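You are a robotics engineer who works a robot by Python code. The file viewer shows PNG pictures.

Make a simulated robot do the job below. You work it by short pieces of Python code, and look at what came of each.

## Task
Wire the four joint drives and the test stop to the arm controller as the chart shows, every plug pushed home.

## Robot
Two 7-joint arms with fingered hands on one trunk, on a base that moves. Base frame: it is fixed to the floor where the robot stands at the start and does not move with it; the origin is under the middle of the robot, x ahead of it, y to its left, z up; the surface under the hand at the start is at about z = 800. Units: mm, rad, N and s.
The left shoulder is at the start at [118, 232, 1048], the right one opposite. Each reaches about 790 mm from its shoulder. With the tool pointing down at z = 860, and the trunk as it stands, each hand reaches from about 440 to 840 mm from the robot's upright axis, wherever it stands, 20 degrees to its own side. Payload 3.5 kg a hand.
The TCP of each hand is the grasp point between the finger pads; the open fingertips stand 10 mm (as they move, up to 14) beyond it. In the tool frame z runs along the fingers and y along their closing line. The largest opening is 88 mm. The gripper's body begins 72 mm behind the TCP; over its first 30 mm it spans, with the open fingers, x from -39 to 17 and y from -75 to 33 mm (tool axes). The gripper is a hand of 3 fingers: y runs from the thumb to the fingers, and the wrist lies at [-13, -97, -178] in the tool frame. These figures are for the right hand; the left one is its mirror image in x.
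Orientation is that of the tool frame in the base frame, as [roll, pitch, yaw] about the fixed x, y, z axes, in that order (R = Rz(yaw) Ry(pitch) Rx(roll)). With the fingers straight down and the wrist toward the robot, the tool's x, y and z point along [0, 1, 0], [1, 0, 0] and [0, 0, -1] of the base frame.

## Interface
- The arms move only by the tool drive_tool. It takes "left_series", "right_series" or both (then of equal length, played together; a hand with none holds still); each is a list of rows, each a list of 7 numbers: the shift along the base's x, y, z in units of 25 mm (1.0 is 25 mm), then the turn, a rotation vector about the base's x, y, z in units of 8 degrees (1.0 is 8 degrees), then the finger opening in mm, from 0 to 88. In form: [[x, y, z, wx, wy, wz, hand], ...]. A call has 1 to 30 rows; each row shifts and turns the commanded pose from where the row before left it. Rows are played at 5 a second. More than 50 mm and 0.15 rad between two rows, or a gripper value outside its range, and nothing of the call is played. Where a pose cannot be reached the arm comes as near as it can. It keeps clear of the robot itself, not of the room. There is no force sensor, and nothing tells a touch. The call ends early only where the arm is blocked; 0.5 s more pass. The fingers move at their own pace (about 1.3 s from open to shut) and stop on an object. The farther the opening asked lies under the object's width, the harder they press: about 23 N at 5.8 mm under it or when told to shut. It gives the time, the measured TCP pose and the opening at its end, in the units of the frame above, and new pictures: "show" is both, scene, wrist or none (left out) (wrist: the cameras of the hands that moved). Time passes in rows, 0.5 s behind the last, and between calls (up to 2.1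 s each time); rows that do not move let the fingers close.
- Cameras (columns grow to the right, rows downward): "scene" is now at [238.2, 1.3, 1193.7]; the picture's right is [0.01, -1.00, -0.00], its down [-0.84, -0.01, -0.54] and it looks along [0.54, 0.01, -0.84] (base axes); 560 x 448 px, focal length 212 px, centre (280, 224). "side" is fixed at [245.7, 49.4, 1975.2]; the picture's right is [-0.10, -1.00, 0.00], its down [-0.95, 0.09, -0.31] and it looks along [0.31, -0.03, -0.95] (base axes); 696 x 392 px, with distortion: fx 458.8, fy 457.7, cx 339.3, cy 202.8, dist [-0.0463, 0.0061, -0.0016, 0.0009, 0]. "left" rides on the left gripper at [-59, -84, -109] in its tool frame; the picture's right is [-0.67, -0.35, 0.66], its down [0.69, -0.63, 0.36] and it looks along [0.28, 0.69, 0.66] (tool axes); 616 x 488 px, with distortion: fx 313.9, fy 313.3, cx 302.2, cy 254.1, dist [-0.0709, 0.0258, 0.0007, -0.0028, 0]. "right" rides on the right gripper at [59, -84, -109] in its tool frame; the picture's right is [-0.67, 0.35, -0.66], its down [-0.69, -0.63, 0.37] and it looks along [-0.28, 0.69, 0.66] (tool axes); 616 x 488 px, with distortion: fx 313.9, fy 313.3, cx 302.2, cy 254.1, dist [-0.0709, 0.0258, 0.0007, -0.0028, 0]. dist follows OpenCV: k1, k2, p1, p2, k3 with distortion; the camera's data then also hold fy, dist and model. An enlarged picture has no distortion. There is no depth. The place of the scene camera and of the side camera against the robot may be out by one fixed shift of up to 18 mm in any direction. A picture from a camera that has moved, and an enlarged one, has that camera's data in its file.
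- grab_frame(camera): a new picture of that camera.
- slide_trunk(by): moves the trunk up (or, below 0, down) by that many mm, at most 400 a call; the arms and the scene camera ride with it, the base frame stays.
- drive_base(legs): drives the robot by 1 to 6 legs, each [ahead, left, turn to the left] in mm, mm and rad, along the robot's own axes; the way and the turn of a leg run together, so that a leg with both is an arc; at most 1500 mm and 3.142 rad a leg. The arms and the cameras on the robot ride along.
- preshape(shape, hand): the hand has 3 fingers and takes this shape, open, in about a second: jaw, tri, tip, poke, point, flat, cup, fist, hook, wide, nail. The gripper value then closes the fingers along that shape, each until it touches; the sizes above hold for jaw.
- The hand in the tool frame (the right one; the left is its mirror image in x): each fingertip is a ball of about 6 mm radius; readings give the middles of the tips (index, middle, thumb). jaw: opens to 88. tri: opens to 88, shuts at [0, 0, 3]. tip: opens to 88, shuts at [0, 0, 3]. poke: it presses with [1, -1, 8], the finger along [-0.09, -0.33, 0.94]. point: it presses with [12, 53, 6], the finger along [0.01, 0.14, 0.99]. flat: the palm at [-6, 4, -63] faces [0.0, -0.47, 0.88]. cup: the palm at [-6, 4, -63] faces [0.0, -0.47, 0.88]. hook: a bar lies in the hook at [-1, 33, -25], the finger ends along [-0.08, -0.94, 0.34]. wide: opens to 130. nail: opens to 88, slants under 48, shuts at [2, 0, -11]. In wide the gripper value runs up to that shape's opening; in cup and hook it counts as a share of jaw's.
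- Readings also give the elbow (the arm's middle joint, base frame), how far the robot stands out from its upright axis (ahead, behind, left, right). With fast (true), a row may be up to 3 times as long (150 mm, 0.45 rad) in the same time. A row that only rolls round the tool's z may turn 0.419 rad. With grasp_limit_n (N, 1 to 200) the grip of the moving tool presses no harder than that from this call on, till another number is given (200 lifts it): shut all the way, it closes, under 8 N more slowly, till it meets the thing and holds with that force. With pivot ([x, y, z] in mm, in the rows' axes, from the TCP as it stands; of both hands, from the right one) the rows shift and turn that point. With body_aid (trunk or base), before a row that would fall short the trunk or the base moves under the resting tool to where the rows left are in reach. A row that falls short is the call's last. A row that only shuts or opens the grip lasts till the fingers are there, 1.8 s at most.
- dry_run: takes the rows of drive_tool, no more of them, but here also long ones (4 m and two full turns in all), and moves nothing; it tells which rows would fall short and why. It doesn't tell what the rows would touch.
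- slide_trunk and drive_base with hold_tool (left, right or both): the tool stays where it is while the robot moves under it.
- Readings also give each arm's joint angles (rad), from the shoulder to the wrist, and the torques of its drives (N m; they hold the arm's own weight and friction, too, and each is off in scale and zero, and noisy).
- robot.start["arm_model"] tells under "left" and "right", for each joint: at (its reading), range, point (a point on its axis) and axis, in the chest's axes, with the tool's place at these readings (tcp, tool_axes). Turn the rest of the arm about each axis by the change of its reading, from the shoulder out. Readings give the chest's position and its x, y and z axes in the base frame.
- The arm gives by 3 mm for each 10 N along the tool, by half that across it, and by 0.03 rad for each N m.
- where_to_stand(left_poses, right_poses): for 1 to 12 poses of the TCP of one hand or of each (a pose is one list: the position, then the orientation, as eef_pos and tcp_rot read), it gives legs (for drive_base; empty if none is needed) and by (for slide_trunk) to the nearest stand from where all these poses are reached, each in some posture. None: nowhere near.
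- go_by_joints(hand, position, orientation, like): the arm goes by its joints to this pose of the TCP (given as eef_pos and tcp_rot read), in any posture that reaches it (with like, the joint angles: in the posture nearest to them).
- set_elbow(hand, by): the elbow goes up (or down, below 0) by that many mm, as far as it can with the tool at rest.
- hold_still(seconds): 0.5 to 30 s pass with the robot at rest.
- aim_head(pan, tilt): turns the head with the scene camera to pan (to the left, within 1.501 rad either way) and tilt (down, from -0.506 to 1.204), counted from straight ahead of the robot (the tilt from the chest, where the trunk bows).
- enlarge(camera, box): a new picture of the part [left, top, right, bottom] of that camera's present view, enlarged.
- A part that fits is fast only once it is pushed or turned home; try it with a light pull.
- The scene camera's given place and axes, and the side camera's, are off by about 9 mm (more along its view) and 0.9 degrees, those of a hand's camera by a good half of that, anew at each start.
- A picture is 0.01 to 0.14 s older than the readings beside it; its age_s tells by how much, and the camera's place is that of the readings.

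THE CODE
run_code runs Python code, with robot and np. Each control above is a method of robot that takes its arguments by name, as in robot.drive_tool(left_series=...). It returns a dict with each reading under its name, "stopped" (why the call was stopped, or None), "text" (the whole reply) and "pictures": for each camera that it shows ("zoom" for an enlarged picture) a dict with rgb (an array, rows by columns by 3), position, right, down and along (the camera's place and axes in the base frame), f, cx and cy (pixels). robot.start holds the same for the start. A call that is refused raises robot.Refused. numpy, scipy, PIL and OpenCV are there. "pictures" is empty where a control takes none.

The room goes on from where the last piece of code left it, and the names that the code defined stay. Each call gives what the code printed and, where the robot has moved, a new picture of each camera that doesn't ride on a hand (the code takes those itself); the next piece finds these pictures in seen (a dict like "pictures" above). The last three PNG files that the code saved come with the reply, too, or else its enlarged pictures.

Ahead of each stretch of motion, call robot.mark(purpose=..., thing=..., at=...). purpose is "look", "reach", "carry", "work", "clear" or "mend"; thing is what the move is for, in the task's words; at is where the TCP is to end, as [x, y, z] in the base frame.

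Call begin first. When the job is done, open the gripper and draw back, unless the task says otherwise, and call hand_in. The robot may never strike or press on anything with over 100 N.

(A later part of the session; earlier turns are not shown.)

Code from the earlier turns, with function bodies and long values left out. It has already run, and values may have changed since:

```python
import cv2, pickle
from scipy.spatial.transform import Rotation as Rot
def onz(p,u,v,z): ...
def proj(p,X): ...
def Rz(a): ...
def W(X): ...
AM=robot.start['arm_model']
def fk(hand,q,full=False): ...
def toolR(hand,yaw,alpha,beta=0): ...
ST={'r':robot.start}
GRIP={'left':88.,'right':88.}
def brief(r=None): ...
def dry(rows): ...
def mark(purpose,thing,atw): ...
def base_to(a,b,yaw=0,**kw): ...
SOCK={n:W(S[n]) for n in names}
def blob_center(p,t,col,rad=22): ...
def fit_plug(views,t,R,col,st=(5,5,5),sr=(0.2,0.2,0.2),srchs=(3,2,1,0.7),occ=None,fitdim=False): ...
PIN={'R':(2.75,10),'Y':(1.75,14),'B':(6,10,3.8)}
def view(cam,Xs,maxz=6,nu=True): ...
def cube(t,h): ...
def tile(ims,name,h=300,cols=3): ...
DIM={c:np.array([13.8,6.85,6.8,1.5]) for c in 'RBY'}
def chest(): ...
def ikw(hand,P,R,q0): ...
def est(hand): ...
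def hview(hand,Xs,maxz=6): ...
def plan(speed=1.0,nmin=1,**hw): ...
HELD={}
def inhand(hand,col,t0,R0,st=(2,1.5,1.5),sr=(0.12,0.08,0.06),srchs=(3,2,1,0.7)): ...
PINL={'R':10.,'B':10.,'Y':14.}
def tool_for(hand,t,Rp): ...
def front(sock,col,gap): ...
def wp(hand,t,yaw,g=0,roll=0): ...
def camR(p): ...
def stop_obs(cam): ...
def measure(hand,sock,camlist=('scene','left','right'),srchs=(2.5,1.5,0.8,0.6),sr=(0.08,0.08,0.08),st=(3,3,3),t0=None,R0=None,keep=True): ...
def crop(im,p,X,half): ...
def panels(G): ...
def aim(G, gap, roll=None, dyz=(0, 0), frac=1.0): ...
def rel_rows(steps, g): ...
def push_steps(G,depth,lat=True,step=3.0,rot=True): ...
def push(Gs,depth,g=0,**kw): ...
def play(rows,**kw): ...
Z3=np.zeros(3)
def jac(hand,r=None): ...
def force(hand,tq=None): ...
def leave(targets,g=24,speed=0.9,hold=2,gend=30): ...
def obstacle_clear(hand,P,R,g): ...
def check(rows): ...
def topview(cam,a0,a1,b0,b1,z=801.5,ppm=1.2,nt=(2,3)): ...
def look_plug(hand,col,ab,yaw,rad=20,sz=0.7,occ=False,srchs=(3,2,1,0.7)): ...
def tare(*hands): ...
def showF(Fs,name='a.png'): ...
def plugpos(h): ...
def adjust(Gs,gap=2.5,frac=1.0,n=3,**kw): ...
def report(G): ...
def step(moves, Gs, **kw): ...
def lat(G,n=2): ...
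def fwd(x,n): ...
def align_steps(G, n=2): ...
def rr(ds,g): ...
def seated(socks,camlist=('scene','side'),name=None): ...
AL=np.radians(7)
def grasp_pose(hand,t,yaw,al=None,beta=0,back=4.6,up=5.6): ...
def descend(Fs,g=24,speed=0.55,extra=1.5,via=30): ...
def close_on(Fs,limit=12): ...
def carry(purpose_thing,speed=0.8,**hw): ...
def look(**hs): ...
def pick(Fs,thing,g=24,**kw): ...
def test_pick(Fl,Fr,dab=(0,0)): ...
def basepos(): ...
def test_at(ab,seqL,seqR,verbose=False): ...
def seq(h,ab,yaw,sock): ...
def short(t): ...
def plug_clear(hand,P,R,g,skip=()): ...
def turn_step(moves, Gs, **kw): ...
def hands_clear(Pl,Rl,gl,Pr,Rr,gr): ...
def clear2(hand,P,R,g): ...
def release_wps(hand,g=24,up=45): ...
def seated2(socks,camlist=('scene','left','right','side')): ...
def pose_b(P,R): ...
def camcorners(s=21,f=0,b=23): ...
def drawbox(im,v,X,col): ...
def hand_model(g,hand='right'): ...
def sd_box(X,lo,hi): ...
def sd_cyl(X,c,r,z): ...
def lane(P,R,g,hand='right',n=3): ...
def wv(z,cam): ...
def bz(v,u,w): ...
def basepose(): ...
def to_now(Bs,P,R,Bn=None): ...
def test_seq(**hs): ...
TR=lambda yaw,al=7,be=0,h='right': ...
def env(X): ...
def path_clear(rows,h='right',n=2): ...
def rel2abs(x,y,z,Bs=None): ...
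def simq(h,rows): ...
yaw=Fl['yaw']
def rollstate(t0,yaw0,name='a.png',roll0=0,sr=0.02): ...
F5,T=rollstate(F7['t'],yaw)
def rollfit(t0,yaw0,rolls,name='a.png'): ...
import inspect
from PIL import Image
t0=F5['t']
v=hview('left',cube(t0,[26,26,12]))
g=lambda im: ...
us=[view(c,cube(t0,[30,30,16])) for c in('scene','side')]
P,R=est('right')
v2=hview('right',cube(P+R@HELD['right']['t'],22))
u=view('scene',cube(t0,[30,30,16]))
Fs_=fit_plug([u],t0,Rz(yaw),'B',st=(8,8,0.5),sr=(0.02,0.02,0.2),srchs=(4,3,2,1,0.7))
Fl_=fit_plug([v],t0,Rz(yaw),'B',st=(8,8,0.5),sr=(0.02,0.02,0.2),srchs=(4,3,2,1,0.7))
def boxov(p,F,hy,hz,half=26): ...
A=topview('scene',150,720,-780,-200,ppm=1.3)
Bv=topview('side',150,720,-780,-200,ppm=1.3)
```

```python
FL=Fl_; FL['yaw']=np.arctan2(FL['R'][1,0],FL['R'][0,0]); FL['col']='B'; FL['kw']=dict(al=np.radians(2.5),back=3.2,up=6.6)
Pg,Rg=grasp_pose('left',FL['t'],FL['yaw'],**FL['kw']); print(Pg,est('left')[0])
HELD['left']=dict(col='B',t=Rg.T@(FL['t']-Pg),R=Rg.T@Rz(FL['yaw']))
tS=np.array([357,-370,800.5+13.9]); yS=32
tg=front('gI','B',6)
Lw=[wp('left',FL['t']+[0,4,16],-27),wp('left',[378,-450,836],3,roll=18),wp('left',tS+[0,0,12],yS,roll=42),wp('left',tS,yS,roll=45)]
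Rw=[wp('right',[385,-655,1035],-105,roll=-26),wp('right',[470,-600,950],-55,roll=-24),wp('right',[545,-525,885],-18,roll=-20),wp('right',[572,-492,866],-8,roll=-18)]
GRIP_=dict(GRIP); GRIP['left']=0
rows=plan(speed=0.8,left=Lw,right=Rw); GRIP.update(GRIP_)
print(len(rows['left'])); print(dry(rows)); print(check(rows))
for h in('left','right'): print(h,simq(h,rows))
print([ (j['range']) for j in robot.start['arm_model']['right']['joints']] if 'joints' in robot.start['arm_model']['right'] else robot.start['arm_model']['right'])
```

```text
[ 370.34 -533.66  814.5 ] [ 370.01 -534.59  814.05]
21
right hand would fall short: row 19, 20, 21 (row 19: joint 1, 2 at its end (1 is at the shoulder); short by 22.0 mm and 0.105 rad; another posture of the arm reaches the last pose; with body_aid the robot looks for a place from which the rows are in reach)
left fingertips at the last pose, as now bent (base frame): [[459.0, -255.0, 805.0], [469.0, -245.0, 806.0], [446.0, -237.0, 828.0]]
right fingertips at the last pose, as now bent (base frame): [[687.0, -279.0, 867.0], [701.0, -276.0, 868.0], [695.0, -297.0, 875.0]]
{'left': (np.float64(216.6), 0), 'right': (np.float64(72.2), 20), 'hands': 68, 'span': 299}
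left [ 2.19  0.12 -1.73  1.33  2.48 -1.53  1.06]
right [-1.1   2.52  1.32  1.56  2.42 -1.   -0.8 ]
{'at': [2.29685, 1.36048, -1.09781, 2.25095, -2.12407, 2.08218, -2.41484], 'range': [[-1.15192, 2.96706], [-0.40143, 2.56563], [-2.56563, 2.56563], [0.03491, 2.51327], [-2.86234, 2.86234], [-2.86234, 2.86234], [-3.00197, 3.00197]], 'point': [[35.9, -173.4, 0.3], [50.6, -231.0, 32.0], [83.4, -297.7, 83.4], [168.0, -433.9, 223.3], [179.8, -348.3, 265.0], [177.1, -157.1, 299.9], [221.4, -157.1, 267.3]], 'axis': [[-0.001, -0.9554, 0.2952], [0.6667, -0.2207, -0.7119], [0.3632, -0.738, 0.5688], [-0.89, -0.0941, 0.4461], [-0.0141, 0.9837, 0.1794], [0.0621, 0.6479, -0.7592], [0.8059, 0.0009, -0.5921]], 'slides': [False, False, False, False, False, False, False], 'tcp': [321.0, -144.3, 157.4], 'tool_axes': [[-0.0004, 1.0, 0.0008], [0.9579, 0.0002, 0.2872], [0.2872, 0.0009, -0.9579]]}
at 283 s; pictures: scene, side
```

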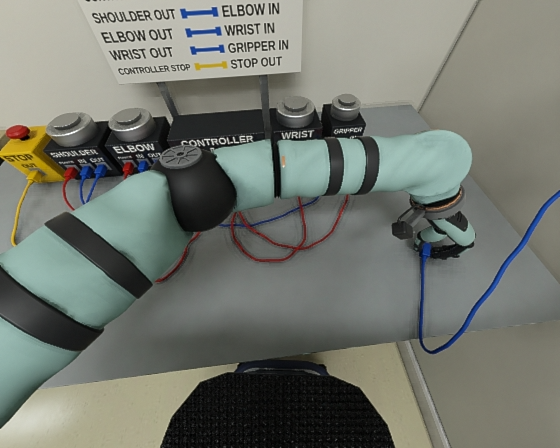

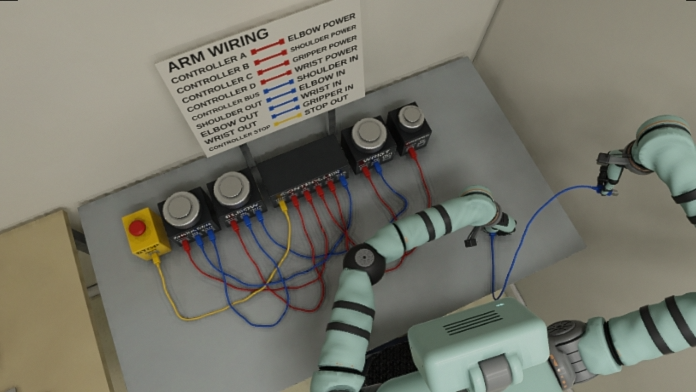

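```python
cp,cr=chest(); print(cp,cr)
def armpts(h,q):
    T,Rt,pts=fk(h,q,True); return np.array(pts)@cr.T+cp
print(armpts('right',ST['r']['right_joint angles']).round())
rng=np.random.default_rng(0)
lo,hi=np.array(AM['right']['range']).T
def sols(h,P,R,n=60):
    lo,hi=np.array(AM[h]['range']).T; out=[]
    for k in range(n):
        o=ikw(h,P,R,lo+(hi-lo)*rng.random(7)); q=np.array(o[0] if isinstance(o,tuple) else o)
        T,Rt=fk(h,q); e=np.linalg.norm(cr@T+cp-P)+200*np.linalg.norm(Rot.from_matrix(cr@Rt@R.T).as_rotvec())
        if e<3: out.append(q)
    return sorted(out,key=lambda q:(np.sign(q[5]),q[0]))
for nm,(P,R) in dict(now=est('right'),tgt=wp('right',tg,0)[:2]).items():
    print(nm)
    for q in sols('right',P,R,50)[::2]: print(q.round(2),armpts('right',q)[3].round())
```

```text
[  55.46 -213.72 1041.6 ] [[ 0.95  0.14  0.28]
 [-0.13  0.99 -0.04]
 [-0.28  0.    0.96]]
[[  66. -390. 1031.]
 [  68. -458. 1031.]
 [  54. -525. 1089.]
 [  49. -682. 1233.]
 [ 139. -689. 1267.]
 [ 328. -660. 1297.]
 [ 331. -670. 1243.]]
now
[ 2.05  0.19  1.16  1.83 -0.59 -2.81  0.09] [ 378. -440. 1116.]
[ 2.07  0.18  1.18  1.83 -0.68 -2.73  0.03] [ 377. -436. 1120.]
[-0.37  2.    1.21  1.68 -2.43  2.7   2.95] [  86. -728. 1162.]
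[-0.37  2.    1.21  1.68 -2.43  2.7   2.95] [  86. -728. 1162.]
[2.05 0.19 1.16 1.83 0.05 2.81 0.74] [ 378. -440. 1116.]
[2.05 0.19 1.16 1.83 0.05 2.81 0.74] [ 378. -440. 1116.]
[2.12 0.16 1.24 1.83 0.21 2.58 0.97] [ 373. -426. 1133.]
[ 2.54  1.87 -1.68  1.83 -2.49  2.73  2.95] [  88. -735. 1161.]
tgt
[ 1.31  0.48 -0.05  0.96  1.93 -2.24 -0.58] [ 342. -555.  928.]
[ 1.35  0.64 -0.4   0.96  2.12 -1.97 -0.69] [ 336. -589.  951.]
[ 1.44  0.1   0.76  0.97  1.46 -2.81 -0.48] [ 362. -462.  931.]
[ 1.51  0.84 -0.98  0.97  2.45 -1.61 -0.9 ] [ 333. -619. 1007.]
[ 1.7   0.91 -1.44  0.98  2.75 -1.4  -1.09] [ 335. -620. 1052.]
[ 2.06  0.81 -2.27  0.97 -2.81 -1.23 -1.5 ] [ 348. -580. 1122.]
[ 2.06  0.81 -2.27  0.97 -2.81 -1.23 -1.5 ] [ 348. -580. 1122.]
[ 2.12  0.14  2.49  0.97 -0.9  -1.91 -1.73] [ 380. -423. 1099.]
[ 2.13  0.74 -2.52  0.97 -2.54 -1.25 -1.63] [ 353. -558. 1136.]
[ 2.13  0.74 -2.52  0.97 -2.54 -1.25 -1.63] [ 353. -558. 1136.]
[1.34 0.28 0.35 0.96 2.81 2.55 0.6 ] [ 352. -509.  918.]
[ 1.45  0.79 -0.79  0.97 -1.86  1.72  1.27] [ 333. -613.  987.]
[ 1.57  0.87 -1.12  0.98 -1.51  1.54  1.29] [ 333. -621. 1021.]
[ 1.64  0.89 -1.28  0.98 -1.35  1.47  1.28] [ 334. -622. 1037.]
[ 1.75  0.91 -1.53  0.98 -1.1   1.37  1.24] [ 336. -618. 1061.]
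[ 1.87  0.9  -1.8   0.98 -0.84  1.29  1.16] [ 339. -609. 1086.]
[ 1.91 -0.02  1.91  0.98  1.29  2.33  0.02] [ 381. -402. 1036.]
[2.13 0.16 2.52 0.97 0.99 1.89 0.19] [ 380. -425. 1102.]
at 283 s; pictures: none, as the robot has not moved
```

```python
qn=np.array(ST['r']['right_joint angles'])
def jpath(h,q0,q1,n=9,show=True):
    out=[]
    for s in np.linspace(0,1,n):
        q=q0+(q1-q0)*s; T,Rt,pts=fk(h,q,True); P=cr@T+cp; R=cr@Rt; pts=np.array(pts)@cr.T+cp; Rp=R@HELD[h]['R']; e=Rot.from_matrix(Rp).as_euler('xyz',degrees=True)
        out.append((P,R))
        if show: print(round(s,2),'tcp',P.round(),'rpy',e.round(),'elb',pts[3].round(),'wr',pts[5].round())
    return out
for tq in ([1.5,0.84,-0.98,0.97,2.45,-1.61,-0.9],[1.75,0.9,-1.5,0.97,2.75,-1.4,-1.1]):
    P,R,_=wp('right',[572,-492,866],-8,roll=-10); q1,e,el=ikw('right',P,R,tq); print(q1.round(2),e,el.round()); pa=jpath('right',qn,q1)
    rows=plan(speed=0.8,right=[(P_,R_,0) for P_,R_ in pa[1:-1]]+[(P,R,0)]); print(len(rows['right']),dry(rows).split('\n')[0],simq('right',rows))
```

```text
[ 1.52  1.1  -1.03  1.44  2.3  -1.52 -0.53] 0.0006576244944778606 [ 289. -675. 1039.]
0.0 tcp [ 324. -668. 1094.] rpy [ -28.    0. -132.] elb [  49. -682. 1233.] wr [ 328. -660. 1297.]
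0.12 tcp [ 335. -689. 1067.] rpy [ -30.    8. -121.] elb [  52. -711. 1196.] wr [ 330. -706. 1269.]
0.25 tcp [ 355. -699. 1034.] rpy [ -29.   14. -109.] elb [  66. -733. 1158.] wr [ 344. -737. 1233.]
0.38 tcp [ 384. -696.  998.] rpy [-26.  19. -94.] elb [  91. -746. 1122.] wr [ 369. -751. 1192.]
0.5 tcp [ 419. -679.  962.] rpy [-21.  21. -78.] elb [ 123. -750. 1090.] wr [ 404. -746. 1153.]
0.62 tcp [ 458. -649.  930.] rpy [-15.  20. -61.] elb [ 163. -745. 1065.] wr [ 444. -721. 1119.]
0.75 tcp [ 498. -605.  904.] rpy [-11.  15. -43.] elb [ 205. -731. 1048.] wr [ 485. -680. 1092.]
0.88 tcp [ 536. -552.  884.] rpy [ -9.   8. -26.] elb [ 248. -707. 1039.] wr [ 521. -623. 1074.]
1.0 tcp [ 568. -491.  871.] rpy [-10.   0.  -8.] elb [ 289. -675. 1039.] wr [ 549. -555. 1063.]
21 every row is in reach [ 1.22  0.79 -0.36  1.43  2.11 -2.1  -0.24]
[ 1.87  1.17 -1.61  1.45  2.52 -1.21 -0.77] 0.0008274823917449822 [ 289. -667. 1109.]
0.0 tcp [ 324. -668. 1094.] rpy [ -28.    0. -132.] elb [  49. -682. 1233.] wr [ 328. -660. 1297.]
0.12 tcp [ 334. -686. 1064.] rpy [ -32.   10. -122.] elb [  49. -711. 1196.] wr [ 328. -714. 1265.]
0.25 tcp [ 356. -691. 1027.] rpy [ -31.   19. -110.] elb [  62. -732. 1160.] wr [ 343. -747. 1222.]
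0.38 tcp [ 387. -681.  989.] rpy [-26.  26. -94.] elb [  88. -745. 1127.] wr [ 371. -759. 1176.]
0.5 tcp [ 424. -656.  954.] rpy [-19.  28. -77.] elb [ 124. -748. 1102.] wr [ 410. -748. 1134.]
0.62 tcp [ 464. -620.  923.] rpy [-12.  26. -58.] elb [ 166. -742. 1087.] wr [ 452. -717. 1101.]
0.75 tcp [ 501. -576.  898.] rpy [ -7.  20. -41.] elb [ 211. -725. 1083.] wr [ 492. -670. 1078.]
0.88 tcp [ 536. -531.  881.] rpy [ -6.  10. -24.] elb [ 253. -700. 1091.] wr [ 525. -614. 1066.]
1.0 tcp [ 568. -491.  871.] rpy [-10.   0.  -8.] elb [ 289. -667. 1109.] wr [ 549. -555. 1063.]
22 every row is in reach [ 1.25  0.87 -0.48  1.43  2.13 -1.97 -0.3 ]
at 283 s; pictures: scene, side
```

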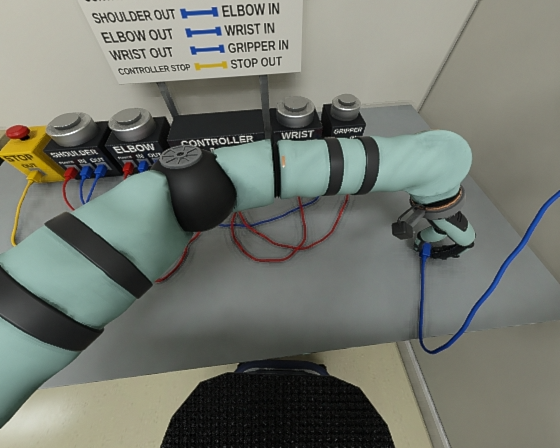

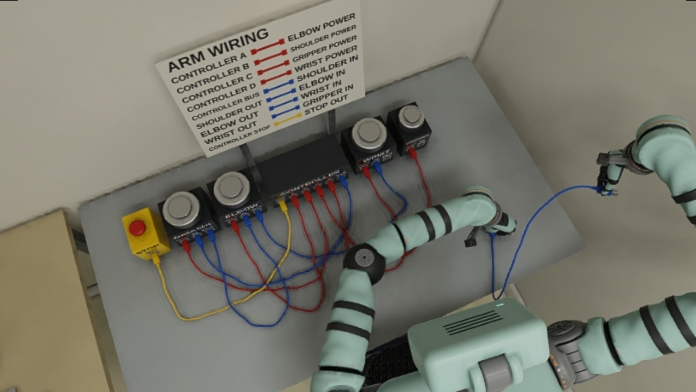

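```python
B0=basepose(); print(B0)
def simpath(h,seq,Bs,q=None,n=6,show=True):
    # seq of (P,R) in the work frame, base standing at Bs; my own least-change IK
    q=np.array(ST['r'][h+'_joint angles']) if q is None else q; T,Rt=fk(h,q); P,R=cr@T+cp,cr@Rt; db=np.array([Bs[0]-B0[0],Bs[1]-B0[1],0]); mb=[0,0]; 
    for Pn,Rn in seq:
        Pn=Pn-db; w=Rot.from_matrix(Rn@R.T).as_rotvec()
        for s in np.arange(1,n+1)/n:
            q,e,el=ikw(h,P+(Pn-P)*s,Rot.from_rotvec(w*s).as_matrix()@R,q); pts=armpts(h,q)+db; mb=[min(mb[0],pts[3,1]),min(mb[1],pts[5,1])]
        P,R=Pn,Rn
        if show: print(q.round(2),round(e,1),'elb',pts[3].round(),'wr',pts[5].round())
    print('min b elbow, wrist',np.round(mb)); return q
Bs=np.array([B0[0]+4,B0[1]+45,B0[2]])
wq=lambda h,t,y,r=0,p=0:tool_for(h,t,Rot.from_euler('xyz',[r,p,y],degrees=True).as_matrix())
seqR=[wq('right',[362,-650,1020],-109,-29,14),wq('right',[425,-635,950],-78,-22,18),wq('right',[503,-570,893],-43,-18,12),wq('right',[565,-495,866],-10,-16,0),wq('right',tg+[-10,0,3],0),wq('right',SOCK['gI']-[7,0,0],0)]
simpath('right',seqR,Bs)
print(test_seq(right=[(Bs,*s) for s in seqR]))
seqL=[wq('left',FL['t']+[4,45,16],-30),wq('left',[372,-430,836],3,18),wq('left',tS,yS,45)]
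HL=HELD['left']; seqL+= [grasp_pose('left',[364,-382,807],np.radians(32))]
Pq,Rq=grasp_pose('left',SOCK['wO']-[7,0,0],0); seqL+=[grasp_pose('left',[500,-360,870],np.radians(12)),(Pq,Rq)]
simpath('left',seqL,Bs)
print(test_seq(left=[(Bs,*s) for s in seqL]))
```

```text
[   1.01 -205.77   -7.71]
[ 0.76  1.99 -0.21  1.69  2.68 -1.93  1.03] 0.0 elb [  74. -689. 1154.] wr [ 352. -686. 1225.]
[ 0.9   1.54 -0.22  1.6   2.49 -2.05  0.69] 0.0 elb [ 145. -707. 1048.] wr [ 413. -689. 1150.]
[ 1.11  1.13 -0.32  1.5   2.31 -2.2   0.3 ] 0.0 elb [ 240. -663.  979.] wr [ 499. -617. 1095.]
[ 1.18  0.82 -0.29  1.44  2.12 -2.26 -0.17] 0.0 elb [ 296. -601.  938.] wr [ 544. -536. 1069.]
[ 1.28  0.62 -0.15  0.98  2.09 -2.21 -0.62] 0.0 elb [ 331. -550.  935.] wr [ 605. -566. 1020.]
[ 1.46  0.56 -0.15  0.61  1.94 -2.13 -0.86] 0.0 elb [ 360. -519.  977.] wr [ 640. -566. 1017.]
min b elbow, wrist [-708. -689.]
every row is in reach
[ 1.82 -0.03 -1.23  1.03  2.08 -1.18 -0.33] 0.0 elb [ 394. -122. 1013.] wr [ 427. -407. 1009.]
[ 2.11  0.08 -1.51  1.31  2.01 -1.22  0.61] 0.0 elb [ 398. -116. 1097.] wr [ 372. -396. 1041.]
[ 2.17 -0.04 -1.69  1.07  2.53 -1.64  1.03] 0.0 elb [ 372. -148. 1096.] wr [ 392. -423. 1013.]
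[ 2.2   0.23 -1.73  1.86  1.28 -1.15  1.82] 0.0 elb [ 409.  -83. 1133.] wr [ 302. -308.  991.]
[ 2.08  0.53 -1.62  1.59  1.7  -0.81  0.59] 0.0 elb [ 440.    7. 1127.] wr [ 467. -270. 1054.]
[ 1.85  0.11 -1.22  0.37  2.25 -1.2  -0.64] 0.0 elb [ 416.  -90. 1032.] wr [ 640. -269. 1019.]
min b elbow, wrist [-148. -423.]
every row is in reach
at 283 s; pictures: scene, side
```

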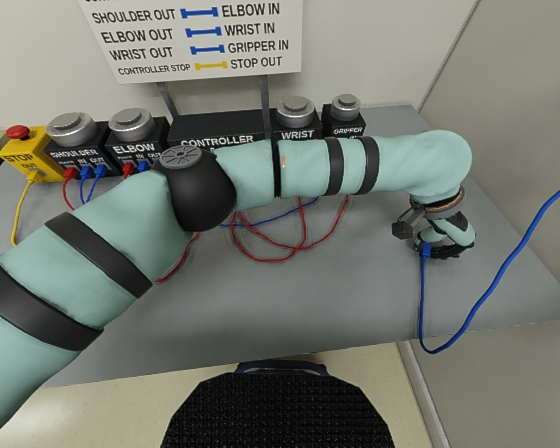

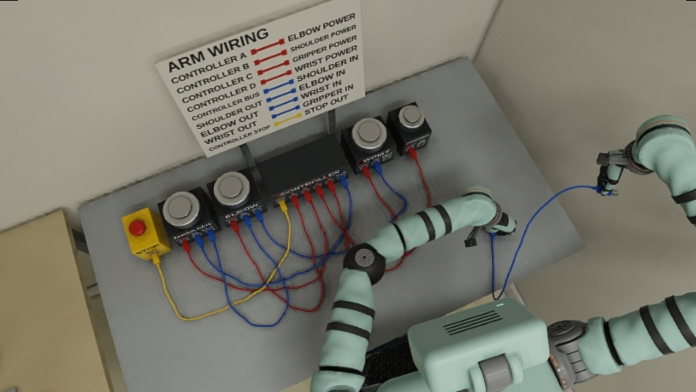

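```python
mark('mend','blue cable, far plug lying on its side',Pg)
out=close_on({'left':FL})
brief()
```

```text
read-cmd {'left': [22.5, -284.6, -1.4], 'right': [-252.5, -421.7, -6.8]}
left in hand [ 3.78 -1.02  6.69] roll,pitch,yaw [-0.93 -5.85 -0.56] [4] 0.29 sd [0.11 0.57 0.7 ] [1.86 1.72 1.28]
   g 7.8 force [0.17 0.34 0.56] tips on plug [[-8.7, -11.1, 2.1], [6.3, -12.2, 3.4], [-3.8, 10.7, 3.7]]
left [ 370.04 -534.47  814.2 ] g 7.8 q [ 1.84 -0.02 -1.3   1.04  2.12 -1.12 -0.37] elb [ 388.99 -164.38 1014.4 ]
right [ 327.27 -668.31 1090.9 ] g 9.6 q [ 0.58  2.31 -0.    1.74  2.87 -2.11  1.52] elb [  49.54 -680.33 1230.5 ]
base [   1.01 -205.77] -7.71 t 284.2 stopped None
at 284 s; pictures: scene, side, a.png
```

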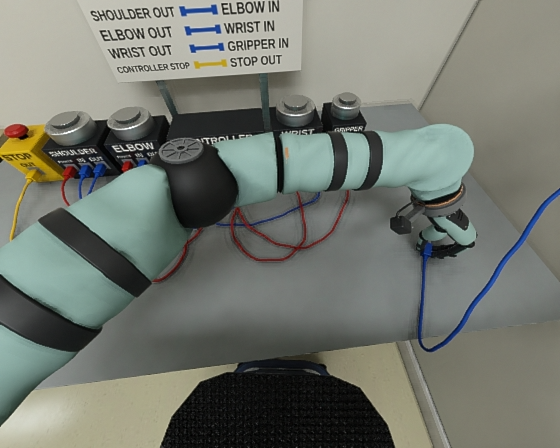

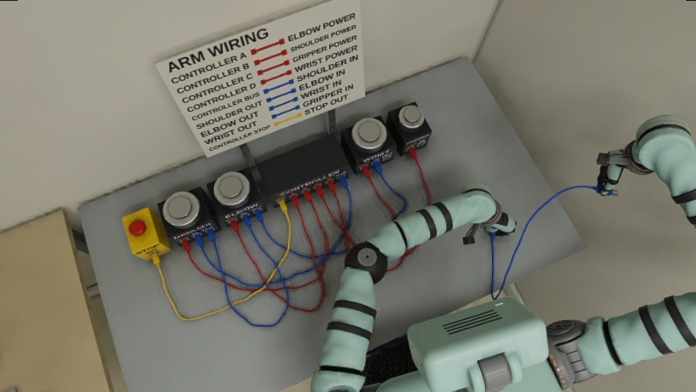

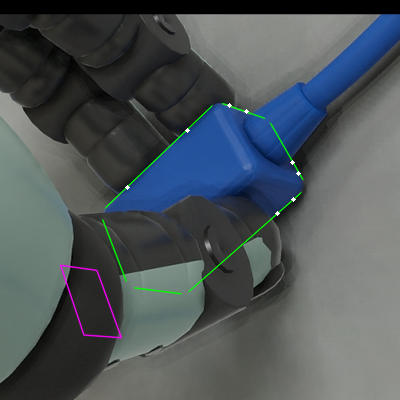

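```python
mark('mend','blue cable, lay its loop flat and roll the far plug level',wp('left',tS,yS,roll=45)[0])
r=play({'left':rel_rows([(np.array([0,2,7.]),Z3),(np.array([0,5,12.]),Z3)],0)})
base_to(5,-178,np.radians(-7.71)); brief(); cp,cr=chest(); B0=basepose()
Rw=[(*wq('right',[362,-665,1020],-109,-29,14),0),(*wq('right',[425,-645,950],-78,-22,18),0),(*wq('right',[503,-575,893],-43,-18,12),0),(*wq('right',[560,-497,866],-12,-18,0),0)]
Lw=[wp('left',[376,-455,840],-4,roll=10),wp('left',[366,-400,836],20,roll=30),wp('left',tS+[0,0,9],yS,roll=45)]
rows=plan(speed=0.8,left=Lw,right=Rw); print(len(rows['left']),dry(rows),check(rows))
for h in rows: print(simq(h,rows))
```

```text
read-cmd {'left': [22.5, -282.0, -0.6], 'right': [-252.5, -421.7, -6.8]}
left [ 373.46 -496.    834.  ] g 6.9 q [ 1.86  0.02 -1.28  1.11  2.13 -1.14 -0.32] elb [ 401.13 -123.74 1026.9 ]
right [ 332.68 -638.18 1092.4 ] g 9.9 q [ 0.58  2.31 -0.    1.74  2.87 -2.11  1.52] elb [  54.19 -651.86 1230.6 ]
base [   2.81 -175.09] -7.65 t 286.5 stopped None
20 every row is in reach
left fingertips at the last pose, as now bent (base frame): [[456.0, -253.0, 817.0], [466.0, -243.0, 816.0], [449.0, -241.0, 833.0]]
right fingertips at the last pose, as now bent (base frame): [[677.0, -288.0, 865.0], [691.0, -286.0, 867.0], [684.0, -307.0, 873.0]] {'left': (np.float64(211.5), 0), 'right': (np.float64(81.4), 19), 'hands': 61, 'span': 294}
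[ 2.24  0.01 -1.75  1.16  2.61 -1.58  1.02]
[ 1.19  0.84 -0.35  1.51  2.1  -2.23 -0.09]
at 287 s; pictures: scene, side
```

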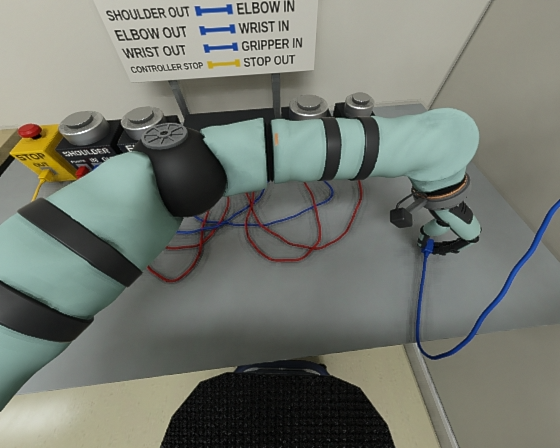

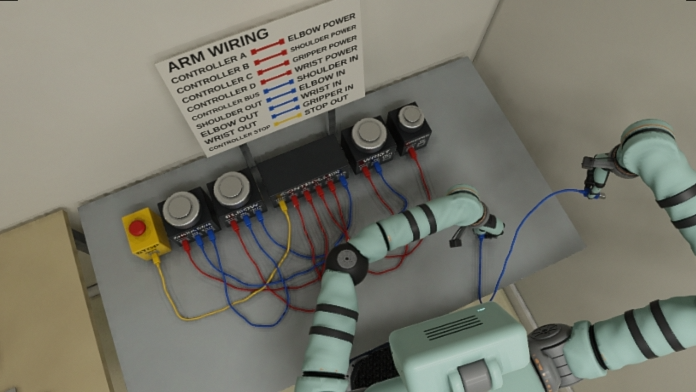

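```python
r=play(rows); brief(); tare('left','right')
G=inhand('left','B',HELD['left']['t'],HELD['left']['R']); G['col']='B'
G2=inhand('right','B',HELD['right']['t'],HELD['right']['R']); G2['col']='B'; showF([G,G2])
P,R=est('left'); print('tips',(np.array(r['left_fingertips'])@R.T+P).round(1),'plug',G['t'],Rot.from_matrix(G['R']).as_euler('xyz',degrees=True))
tile([topview('scene',150,720,-700,-200,ppm=1.3),topview('side',150,720,-700,-200,ppm=1.3)],'b.png',h=740)
```

```text
read-cmd {'left': [28.5, -253.7, -0.9], 'right': [-248.2, -392.8, -4.9]}
left [ 358.4  -377.21  827.  ] g 8.7 q [ 2.12  0.04 -1.58  1.18  2.46 -1.74  1.17] elb [ 390.69 -142.31 1087.8 ]
right [ 555.92 -495.1   873.  ] g 9.8 q [ 1.22  0.91 -0.42  1.54  2.13 -2.15 -0.11] elb [ 293.91 -629.93  953.8 ]
base [   2.84 -175.31] -7.65 t 291.8 stopped None
left in hand [ 4.35 -0.58  7.21] roll,pitch,yaw [-3.02 -9.91 -0.7 ] [4] 0.37 sd [0.27 0.48 1.24] [2.44 2.22 1.44]
right in hand [-4.32  0.24  5.48] roll,pitch,yaw [-2.38 -5.04  2.37] [4] 0.17 sd [0.48 0.29 0.94] [2.76 2.25 1.82]
tips [[ 356.7 -383.9  816.1]
 [ 369.3 -376.4  817.2]
 [ 353.4 -370.2  834.6]] plug [ 359.36 -370.64  822.53] [42.77 -3.16 29.17]
at 292 s; pictures: scene, side, a.png, b.png
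```

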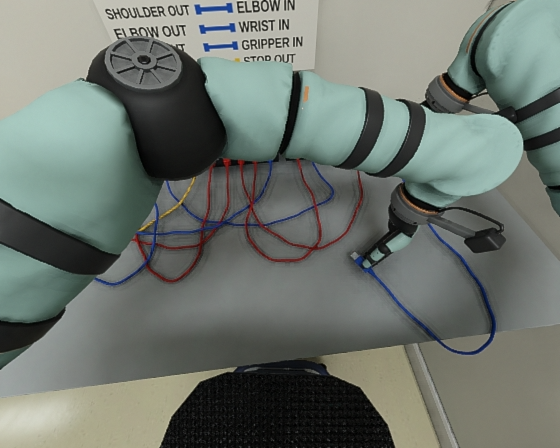

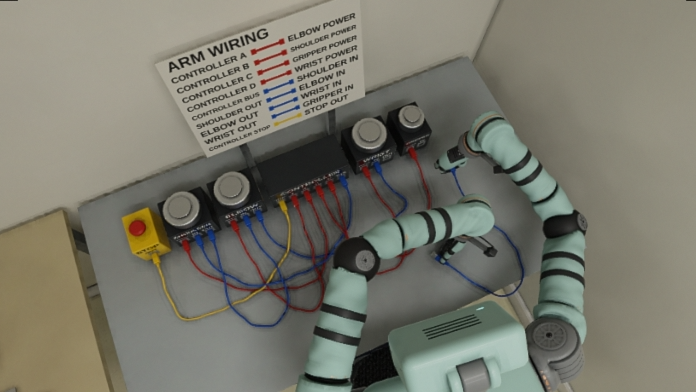

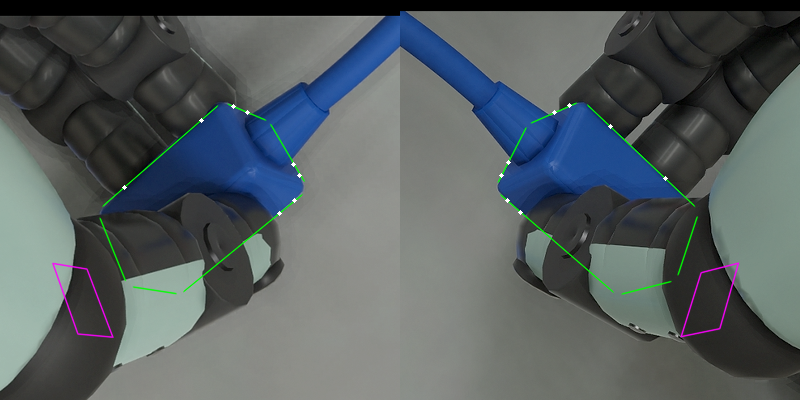

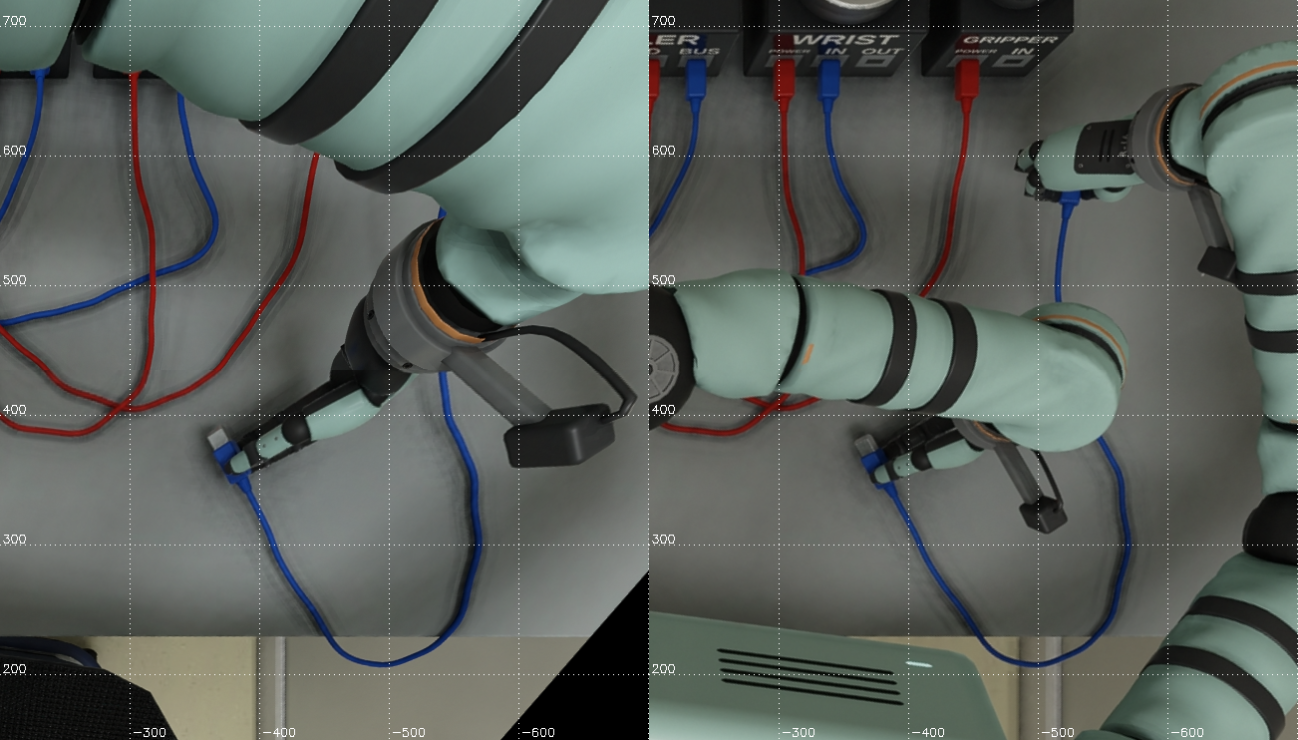

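```python
P,R=est('left'); tl_=np.array(ST['r']['left_fingertips']); Tw=tl_@R.T+P
yH=np.arctan2(R[1,0],R[0,0]); ax=np.array([np.cos(yH),np.sin(yH),0]); uu=np.array([np.sin(yH),-np.cos(yH),0]); print(np.degrees(yH),Rot.from_matrix(R@toolR('left',0,0).T).as_euler('xyz',degrees=True))
F0=Tw[:2].mean(0); ZT=800.2
def tipose(u,z,be,g_):
    Rn=toolR('left',yH,np.radians(2.0),0); Rn=Rot.from_rotvec(ax*np.radians(be)).as_matrix()@Rn
    ft=np.array([tl_[:2,0].mean(),(6+g_/2) if g_>0 else tl_[:2,1].mean(),3.4])
    Fw=np.r_[F0[:2],ZT+z]+uu*u; return Fw-Rn@ft,Rn
seq=[(0,11,47,0),(0,7.3,49,0),(0,8,47,15),(0,7.5,39,15),(0,7.3,31,15),(8,8.5,24,21),(19,9,18,28),(31,9.5,15,35),(38,10,14,35)]
rows=[]; Pc,Rc=P,R
for u_,z_,be,g_ in seq:
    Pn,Rn=tipose(u_,z_,be,g_); rows+=rel_rows([(Pn-Pc,Rot.from_matrix(Rn@Rc.T).as_rotvec())],g_); Pc,Rc=Pn,Rn
    th=Pn+Rn@np.array([0,-(6.5+max(g_,10)/2),3]); print(round((th-F0)@uu,1),round(th[2]-ZT,1),np.round(rows[-1],2))
print(dry({'left':rows}))
mark('mend','blue cable, far plug: set it down so that it tips level',Pc)
r=play({'left':rows[:2]}); P,R=est('left'); print('F',force('left'),(np.array(r['left_fingertips'])@R.T+P).round(1))
v=hview('left',cube(P+R@HELD['left']['t'],24)); u=view('scene',cube(P,[30,30,20])); tile([g(v['rgb']),g(crop(u['rgb'],u,P,36))],'a.png',h=480)
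```

```text
31.580488391214356 [45.73 -1.43 31.58]
-14.8 27.4 [-0.01  0.01 -0.23  0.1   0.13 -0.18  0.  ]
-14.3 24.2 [ 0.01 -0.01 -0.14  0.16  0.19 -0.    0.  ]
-18.5 28.3 [-0.07  0.06  0.11 -0.16 -0.19  0.   15.  ]
-21.2 25.1 [-0.05  0.04 -0.06 -0.65 -0.76 -0.   15.  ]
-23.4 21.7 [-0.04  0.04 -0.06 -0.65 -0.76  0.   15.  ]
-22.5 22.4 [ 0.13 -0.11  0.05 -0.56 -0.67  0.   21.  ]
-19.4 21.8 [ 0.21 -0.17  0.   -0.48 -0.57 -0.   28.  ]
-14.8 22.1 [ 0.25 -0.21  0.02 -0.24 -0.29  0.   35.  ]
-8.0 21.8 [ 0.21 -0.18  0.   -0.08 -0.1   0.   35.  ]
every row is in reach
left fingertips at the last pose, as now bent (base frame): [[476.0, -269.0, 812.0], [486.0, -258.0, 814.0], [463.0, -252.0, 820.0]]
read-cmd {'left': [27.1, -253.5, 0.1], 'right': [-248.5, -391.9, -6.0]}
F [-0.13  0.98 -5.36] [[ 355.6 -383.1  809.2]
 [ 368.3 -376.3  811.1]
 [ 350.8 -369.5  826.5]]
at 293 s; pictures: scene, side, a.png
```

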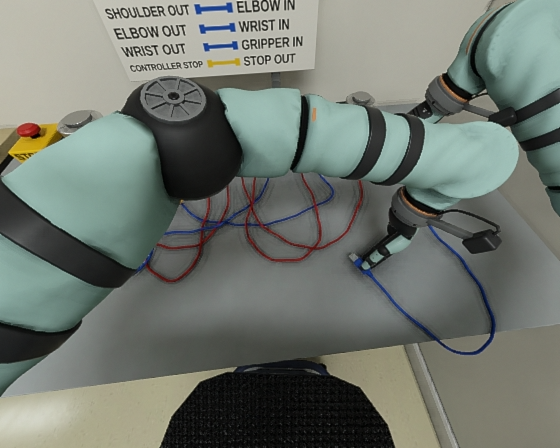

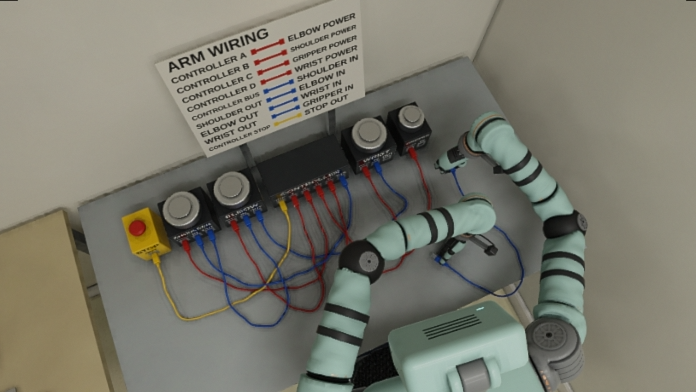

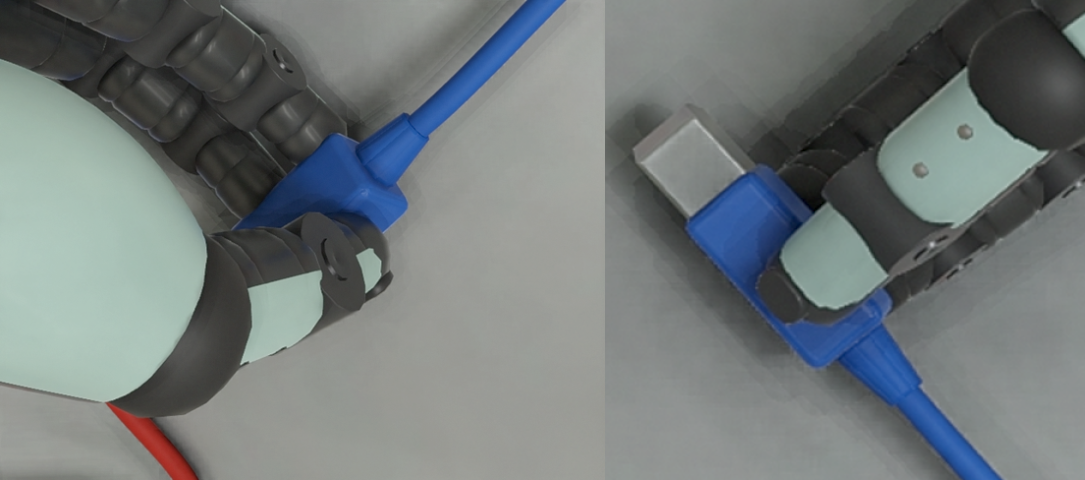

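```python
rest=[list(x) for x in rows[2:]]; rest[0][2]+=2.0/25
r=play({'left':rest}); P,R=est('left'); print('F',force('left'),(np.array(r['left_fingertips'])@R.T+P).round(1),r['left_gripper_width'])
tq=np.r_[(F0-uu*7)[:2],808]
v=hview('left',cube(tq,30)); u=view('scene',cube(tq,[34,34,20])); tile([g(v['rgb']),g(crop(u['rgb'],u,tq,40))],'a.png',h=520)
```

```text
read-cmd {'left': [26.1, -252.9, -1.2], 'right': [-248.8, -391.8, -5.8]}
F [-0.25 -0.29  2.41] [[ 373.3 -414.8  811.3]
 [ 385.8 -408.3  811.1]
 [ 354.7 -374.1  824.2]] 32.6
at 295 s; pictures: scene, side, a.png
```

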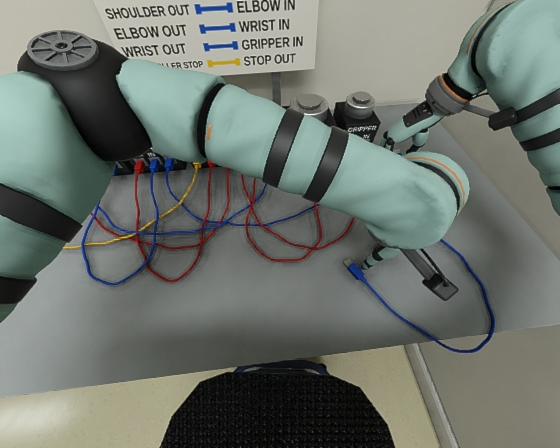

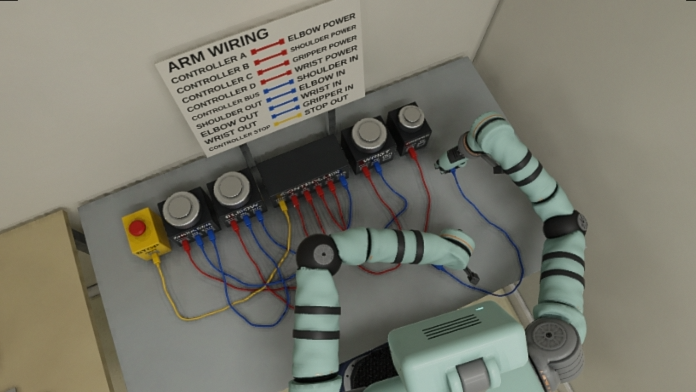

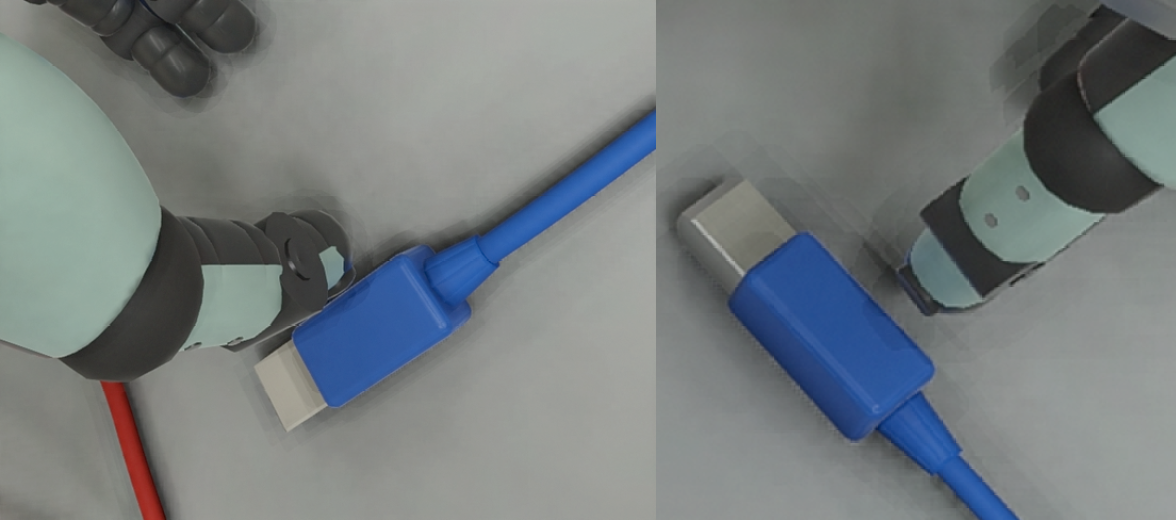

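```python
tq=np.array([350,-358,808.]); v=hview('left',cube(tq,28)); u=view('scene',cube(tq,[34,34,20]))
def bfit(p,y0):
    c=blob_center(p,tq,'B',rad=22); t=onz(p,*c,808.)+np.array([np.cos(y0),np.sin(y0),0])*2
    F=fit_plug([p],t,Rz(y0),'B',st=(8,8,0.7),sr=(0.05,0.02,0.2),srchs=(4,3,2,1,0.7)); print(F['t'],F['n'],round(F['rms'],2),Rot.from_matrix(F['R']).as_euler('xyz',degrees=True)); return F
Fs_=bfit(u,yH); Fl_=bfit(v,yH)
tile([boxov(u,Fs_,6,4.1),boxov(u,Fs_,4.1,6)],'a.png',h=700)
tile([boxov(v,Fl_,6,4.1),boxov(v,Fl_,4.1,6)],'b.png',h=700)
```

```text
[ 349.24 -357.44  807.85] [5] 0.24 [-1.16 -0.07 28.71]
[ 351.51 -359.06  807.97] [5] 0.29 [ 0.09  0.05 28.33]
at 295 s; pictures: a.png, b.png
```

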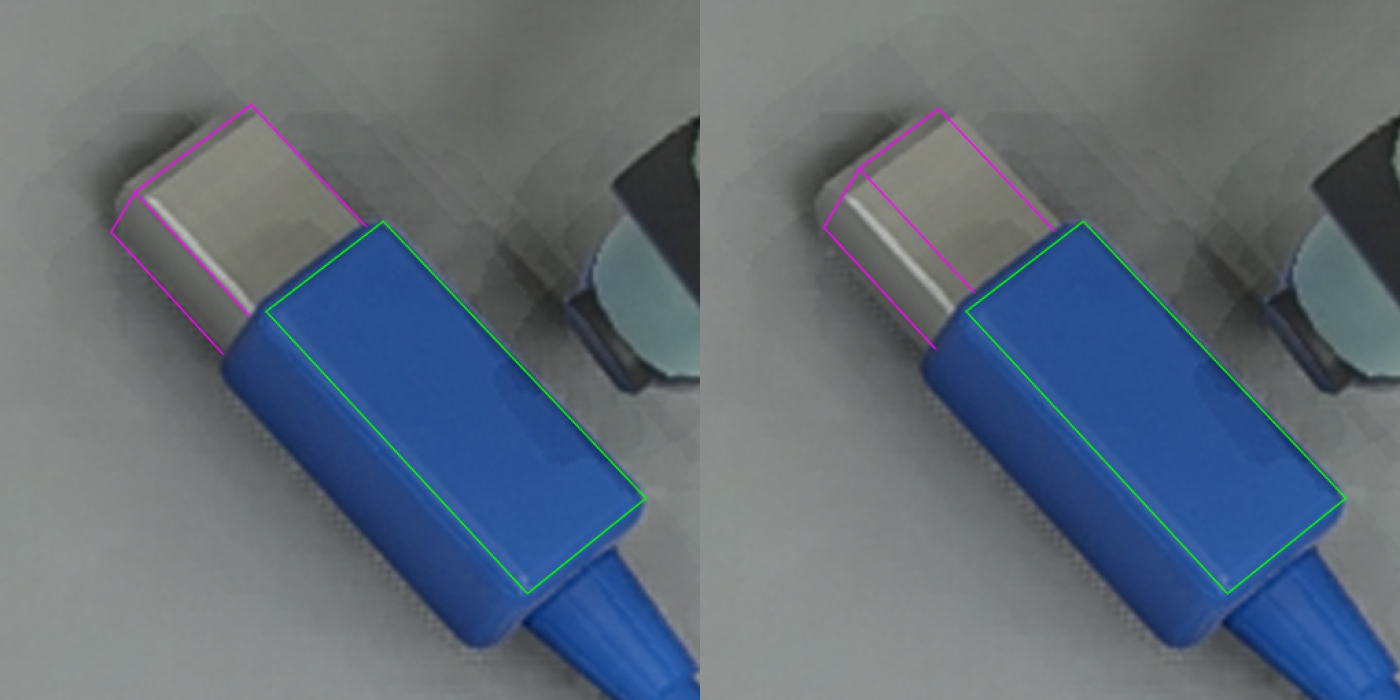

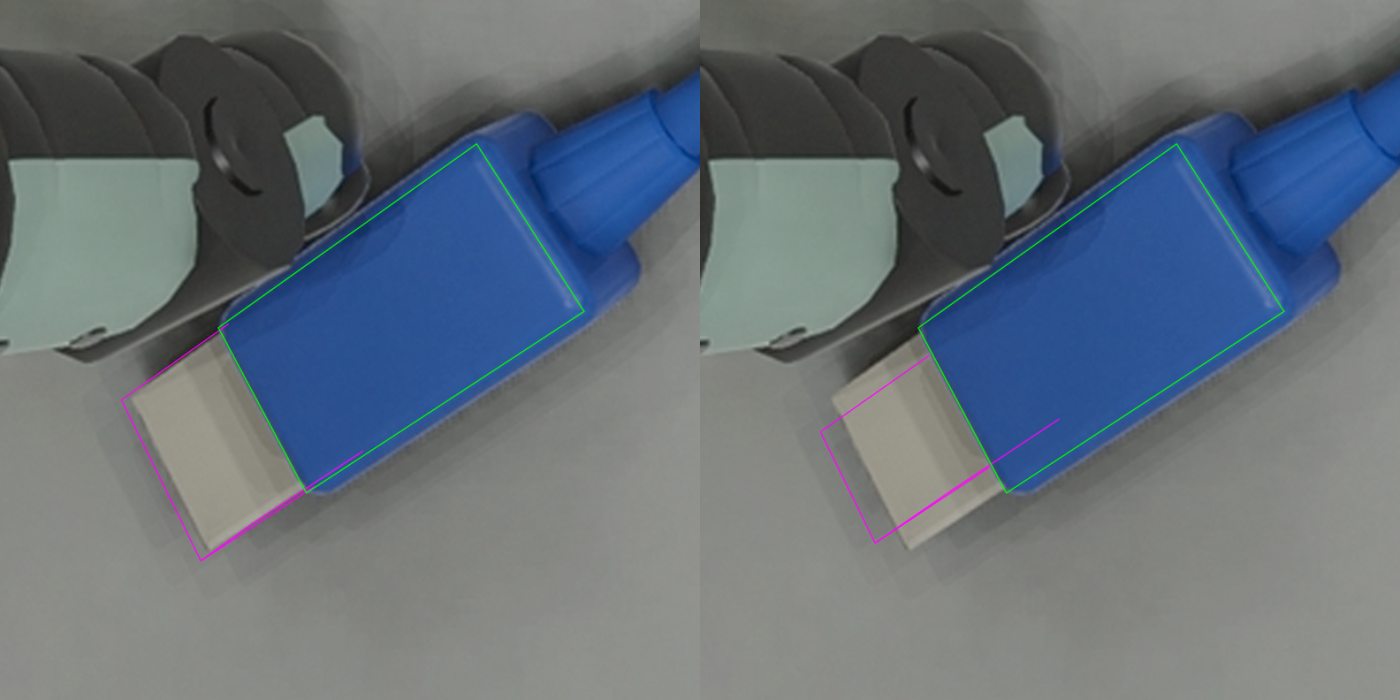

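```python
for z0 in (805,809):
    F=fit_plug([v],onz(v,*proj(v,Fl_['t'])[0],z0),Rz(np.radians(28.3)),'B',st=(8,8,5),sr=(0.005,0.005,0.2),srchs=(2,1,0.7)); print(F['t'],F['sd'][:3],F['n'],round(F['rms'],2))
F=fit_plug([v],onz(v,*proj(v,Fl_['t'])[0],807.),Rz(np.radians(28.3)),'B',st=(8,8,0.5),sr=(0.005,0.005,0.2),srchs=(2,1,0.7)); F['yaw']=np.arctan2(F['R'][1,0],F['R'][0,0]); F['col']='B'; F['kw']=dict(up=5.8,back=4.8); print(F['t'],np.degrees(F['yaw']))
Pg,Rg=grasp_pose('left',F['t'],F['yaw'],**F['kw']); P,R=est('left')
Rm=Rot.from_rotvec(Rot.from_matrix(Rg@R.T).as_rotvec()*0.5).as_matrix()@R
rows=plan(speed=0.5,nmin=7,left=[((P+Pg)/2*[1,1,0]+[0,0,832],Rm,32),(Pg+[0,0,17],Rg,28),(Pg+[0,0,2.5],Rg,28)])
for rr in rows['left']: rr[6]=28.
Pc,Rc=P,R
for rr in rows['left']:
    Pc=Pc+W(rr[:3])*25; Rc=Rot.from_rotvec(W(rr[3:6])*np.radians(8)).as_matrix()@Rc
    print(((np.array([[0,20,3],[0,-20.5,3]])@Rc.T+Pc-F['t'])@Rz(F['yaw'])).round(1).tolist())
print(dry(rows).split('\n')[0])
```

```text
[ 351.57 -359.04  807.85] [0.4  0.2  0.69] [5] 0.27
[ 351.52 -359.06  807.94] [0.4  0.2  0.69] [5] 0.29
[ 351.88 -358.89  807.31] 28.323625834661332
[[-2.6, -54.1, 7.8], [-4.5, -14.7, 17.1]]
[[-3.0, -47.6, 12.9], [-4.5, -7.8, 20.3]]
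[[-3.3, -40.3, 17.8], [-4.5, -0.2, 23.1]]
[[-3.7, -33.1, 19.4], [-4.5, 7.3, 22.7]]
[[-4.2, -25.9, 19.1], [-4.5, 14.6, 20.3]]
[[-4.4, -22.0, 11.9], [-4.4, 18.5, 12.0]]
[[-4.4, -21.5, 5.3], [-4.4, 19.0, 5.3]]
every row is in reach
at 295 s; pictures: scene, side
```

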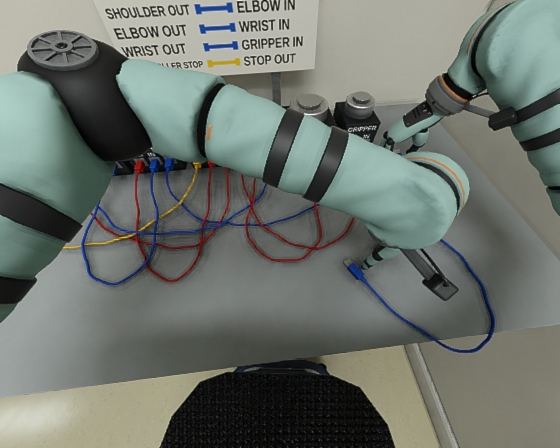

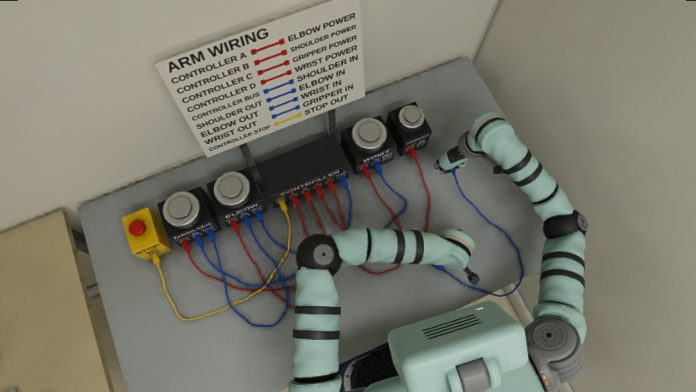

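```python
mark('reach','blue cable, plug for WRIST OUT',Pg)
r=play(rows)
v=hview('left',cube(F['t'],[24,24,10]))
F2=fit_plug([v],F['t'],Rz(F['yaw']),'B',st=(6,6,0.5),sr=(0.02,0.02,0.3),srchs=(3,2,1,0.7)); F2['views']=[v]; F2['yaw']=np.arctan2(F2['R'][1,0],F2['R'][0,0]); F2['col']='B'; F2['kw']=dict(up=5.5,back=4.8)
print(F2['t'],np.degrees(F2['yaw']),F2['n'],F2['rms'],est('left')[0]-grasp_pose('left',F2['t'],F2['yaw'],**F2['kw'])[0])
if F2['n'][0]>=3 and F2['rms']<0.8 and np.linalg.norm(F2['t']-F['t'])<4: out=close_on({'left':F2})
else: showF([F2])
```

```text
read-cmd {'left': [26.5, -253.5, 0.5], 'right': [-248.7, -391.9, -5.9]}
[ 352.6  -359.28  807.27] 28.58772053714413 [5] 0.21663970003003724 [-0.4  -0.24  4.57]
read-cmd {'left': [26.2, -253.2, -0.0], 'right': [-248.8, -391.8, -5.8]}
left in hand [4.17 0.15 5.35] roll,pitch,yaw [ 0.12  0.1  -0.21] [4] 0.27 sd [0.53 0.27 0.62] [1.81 1.72 1.41]
   g 11.1 force [ 0.44 -0.84 -0.85] tips on plug [[-9.7, -10.9, 0.6], [4.9, -11.0, 2.9], [-5.1, 11.0, 2.6]]
at 298 s; pictures: scene, side, a.png
```

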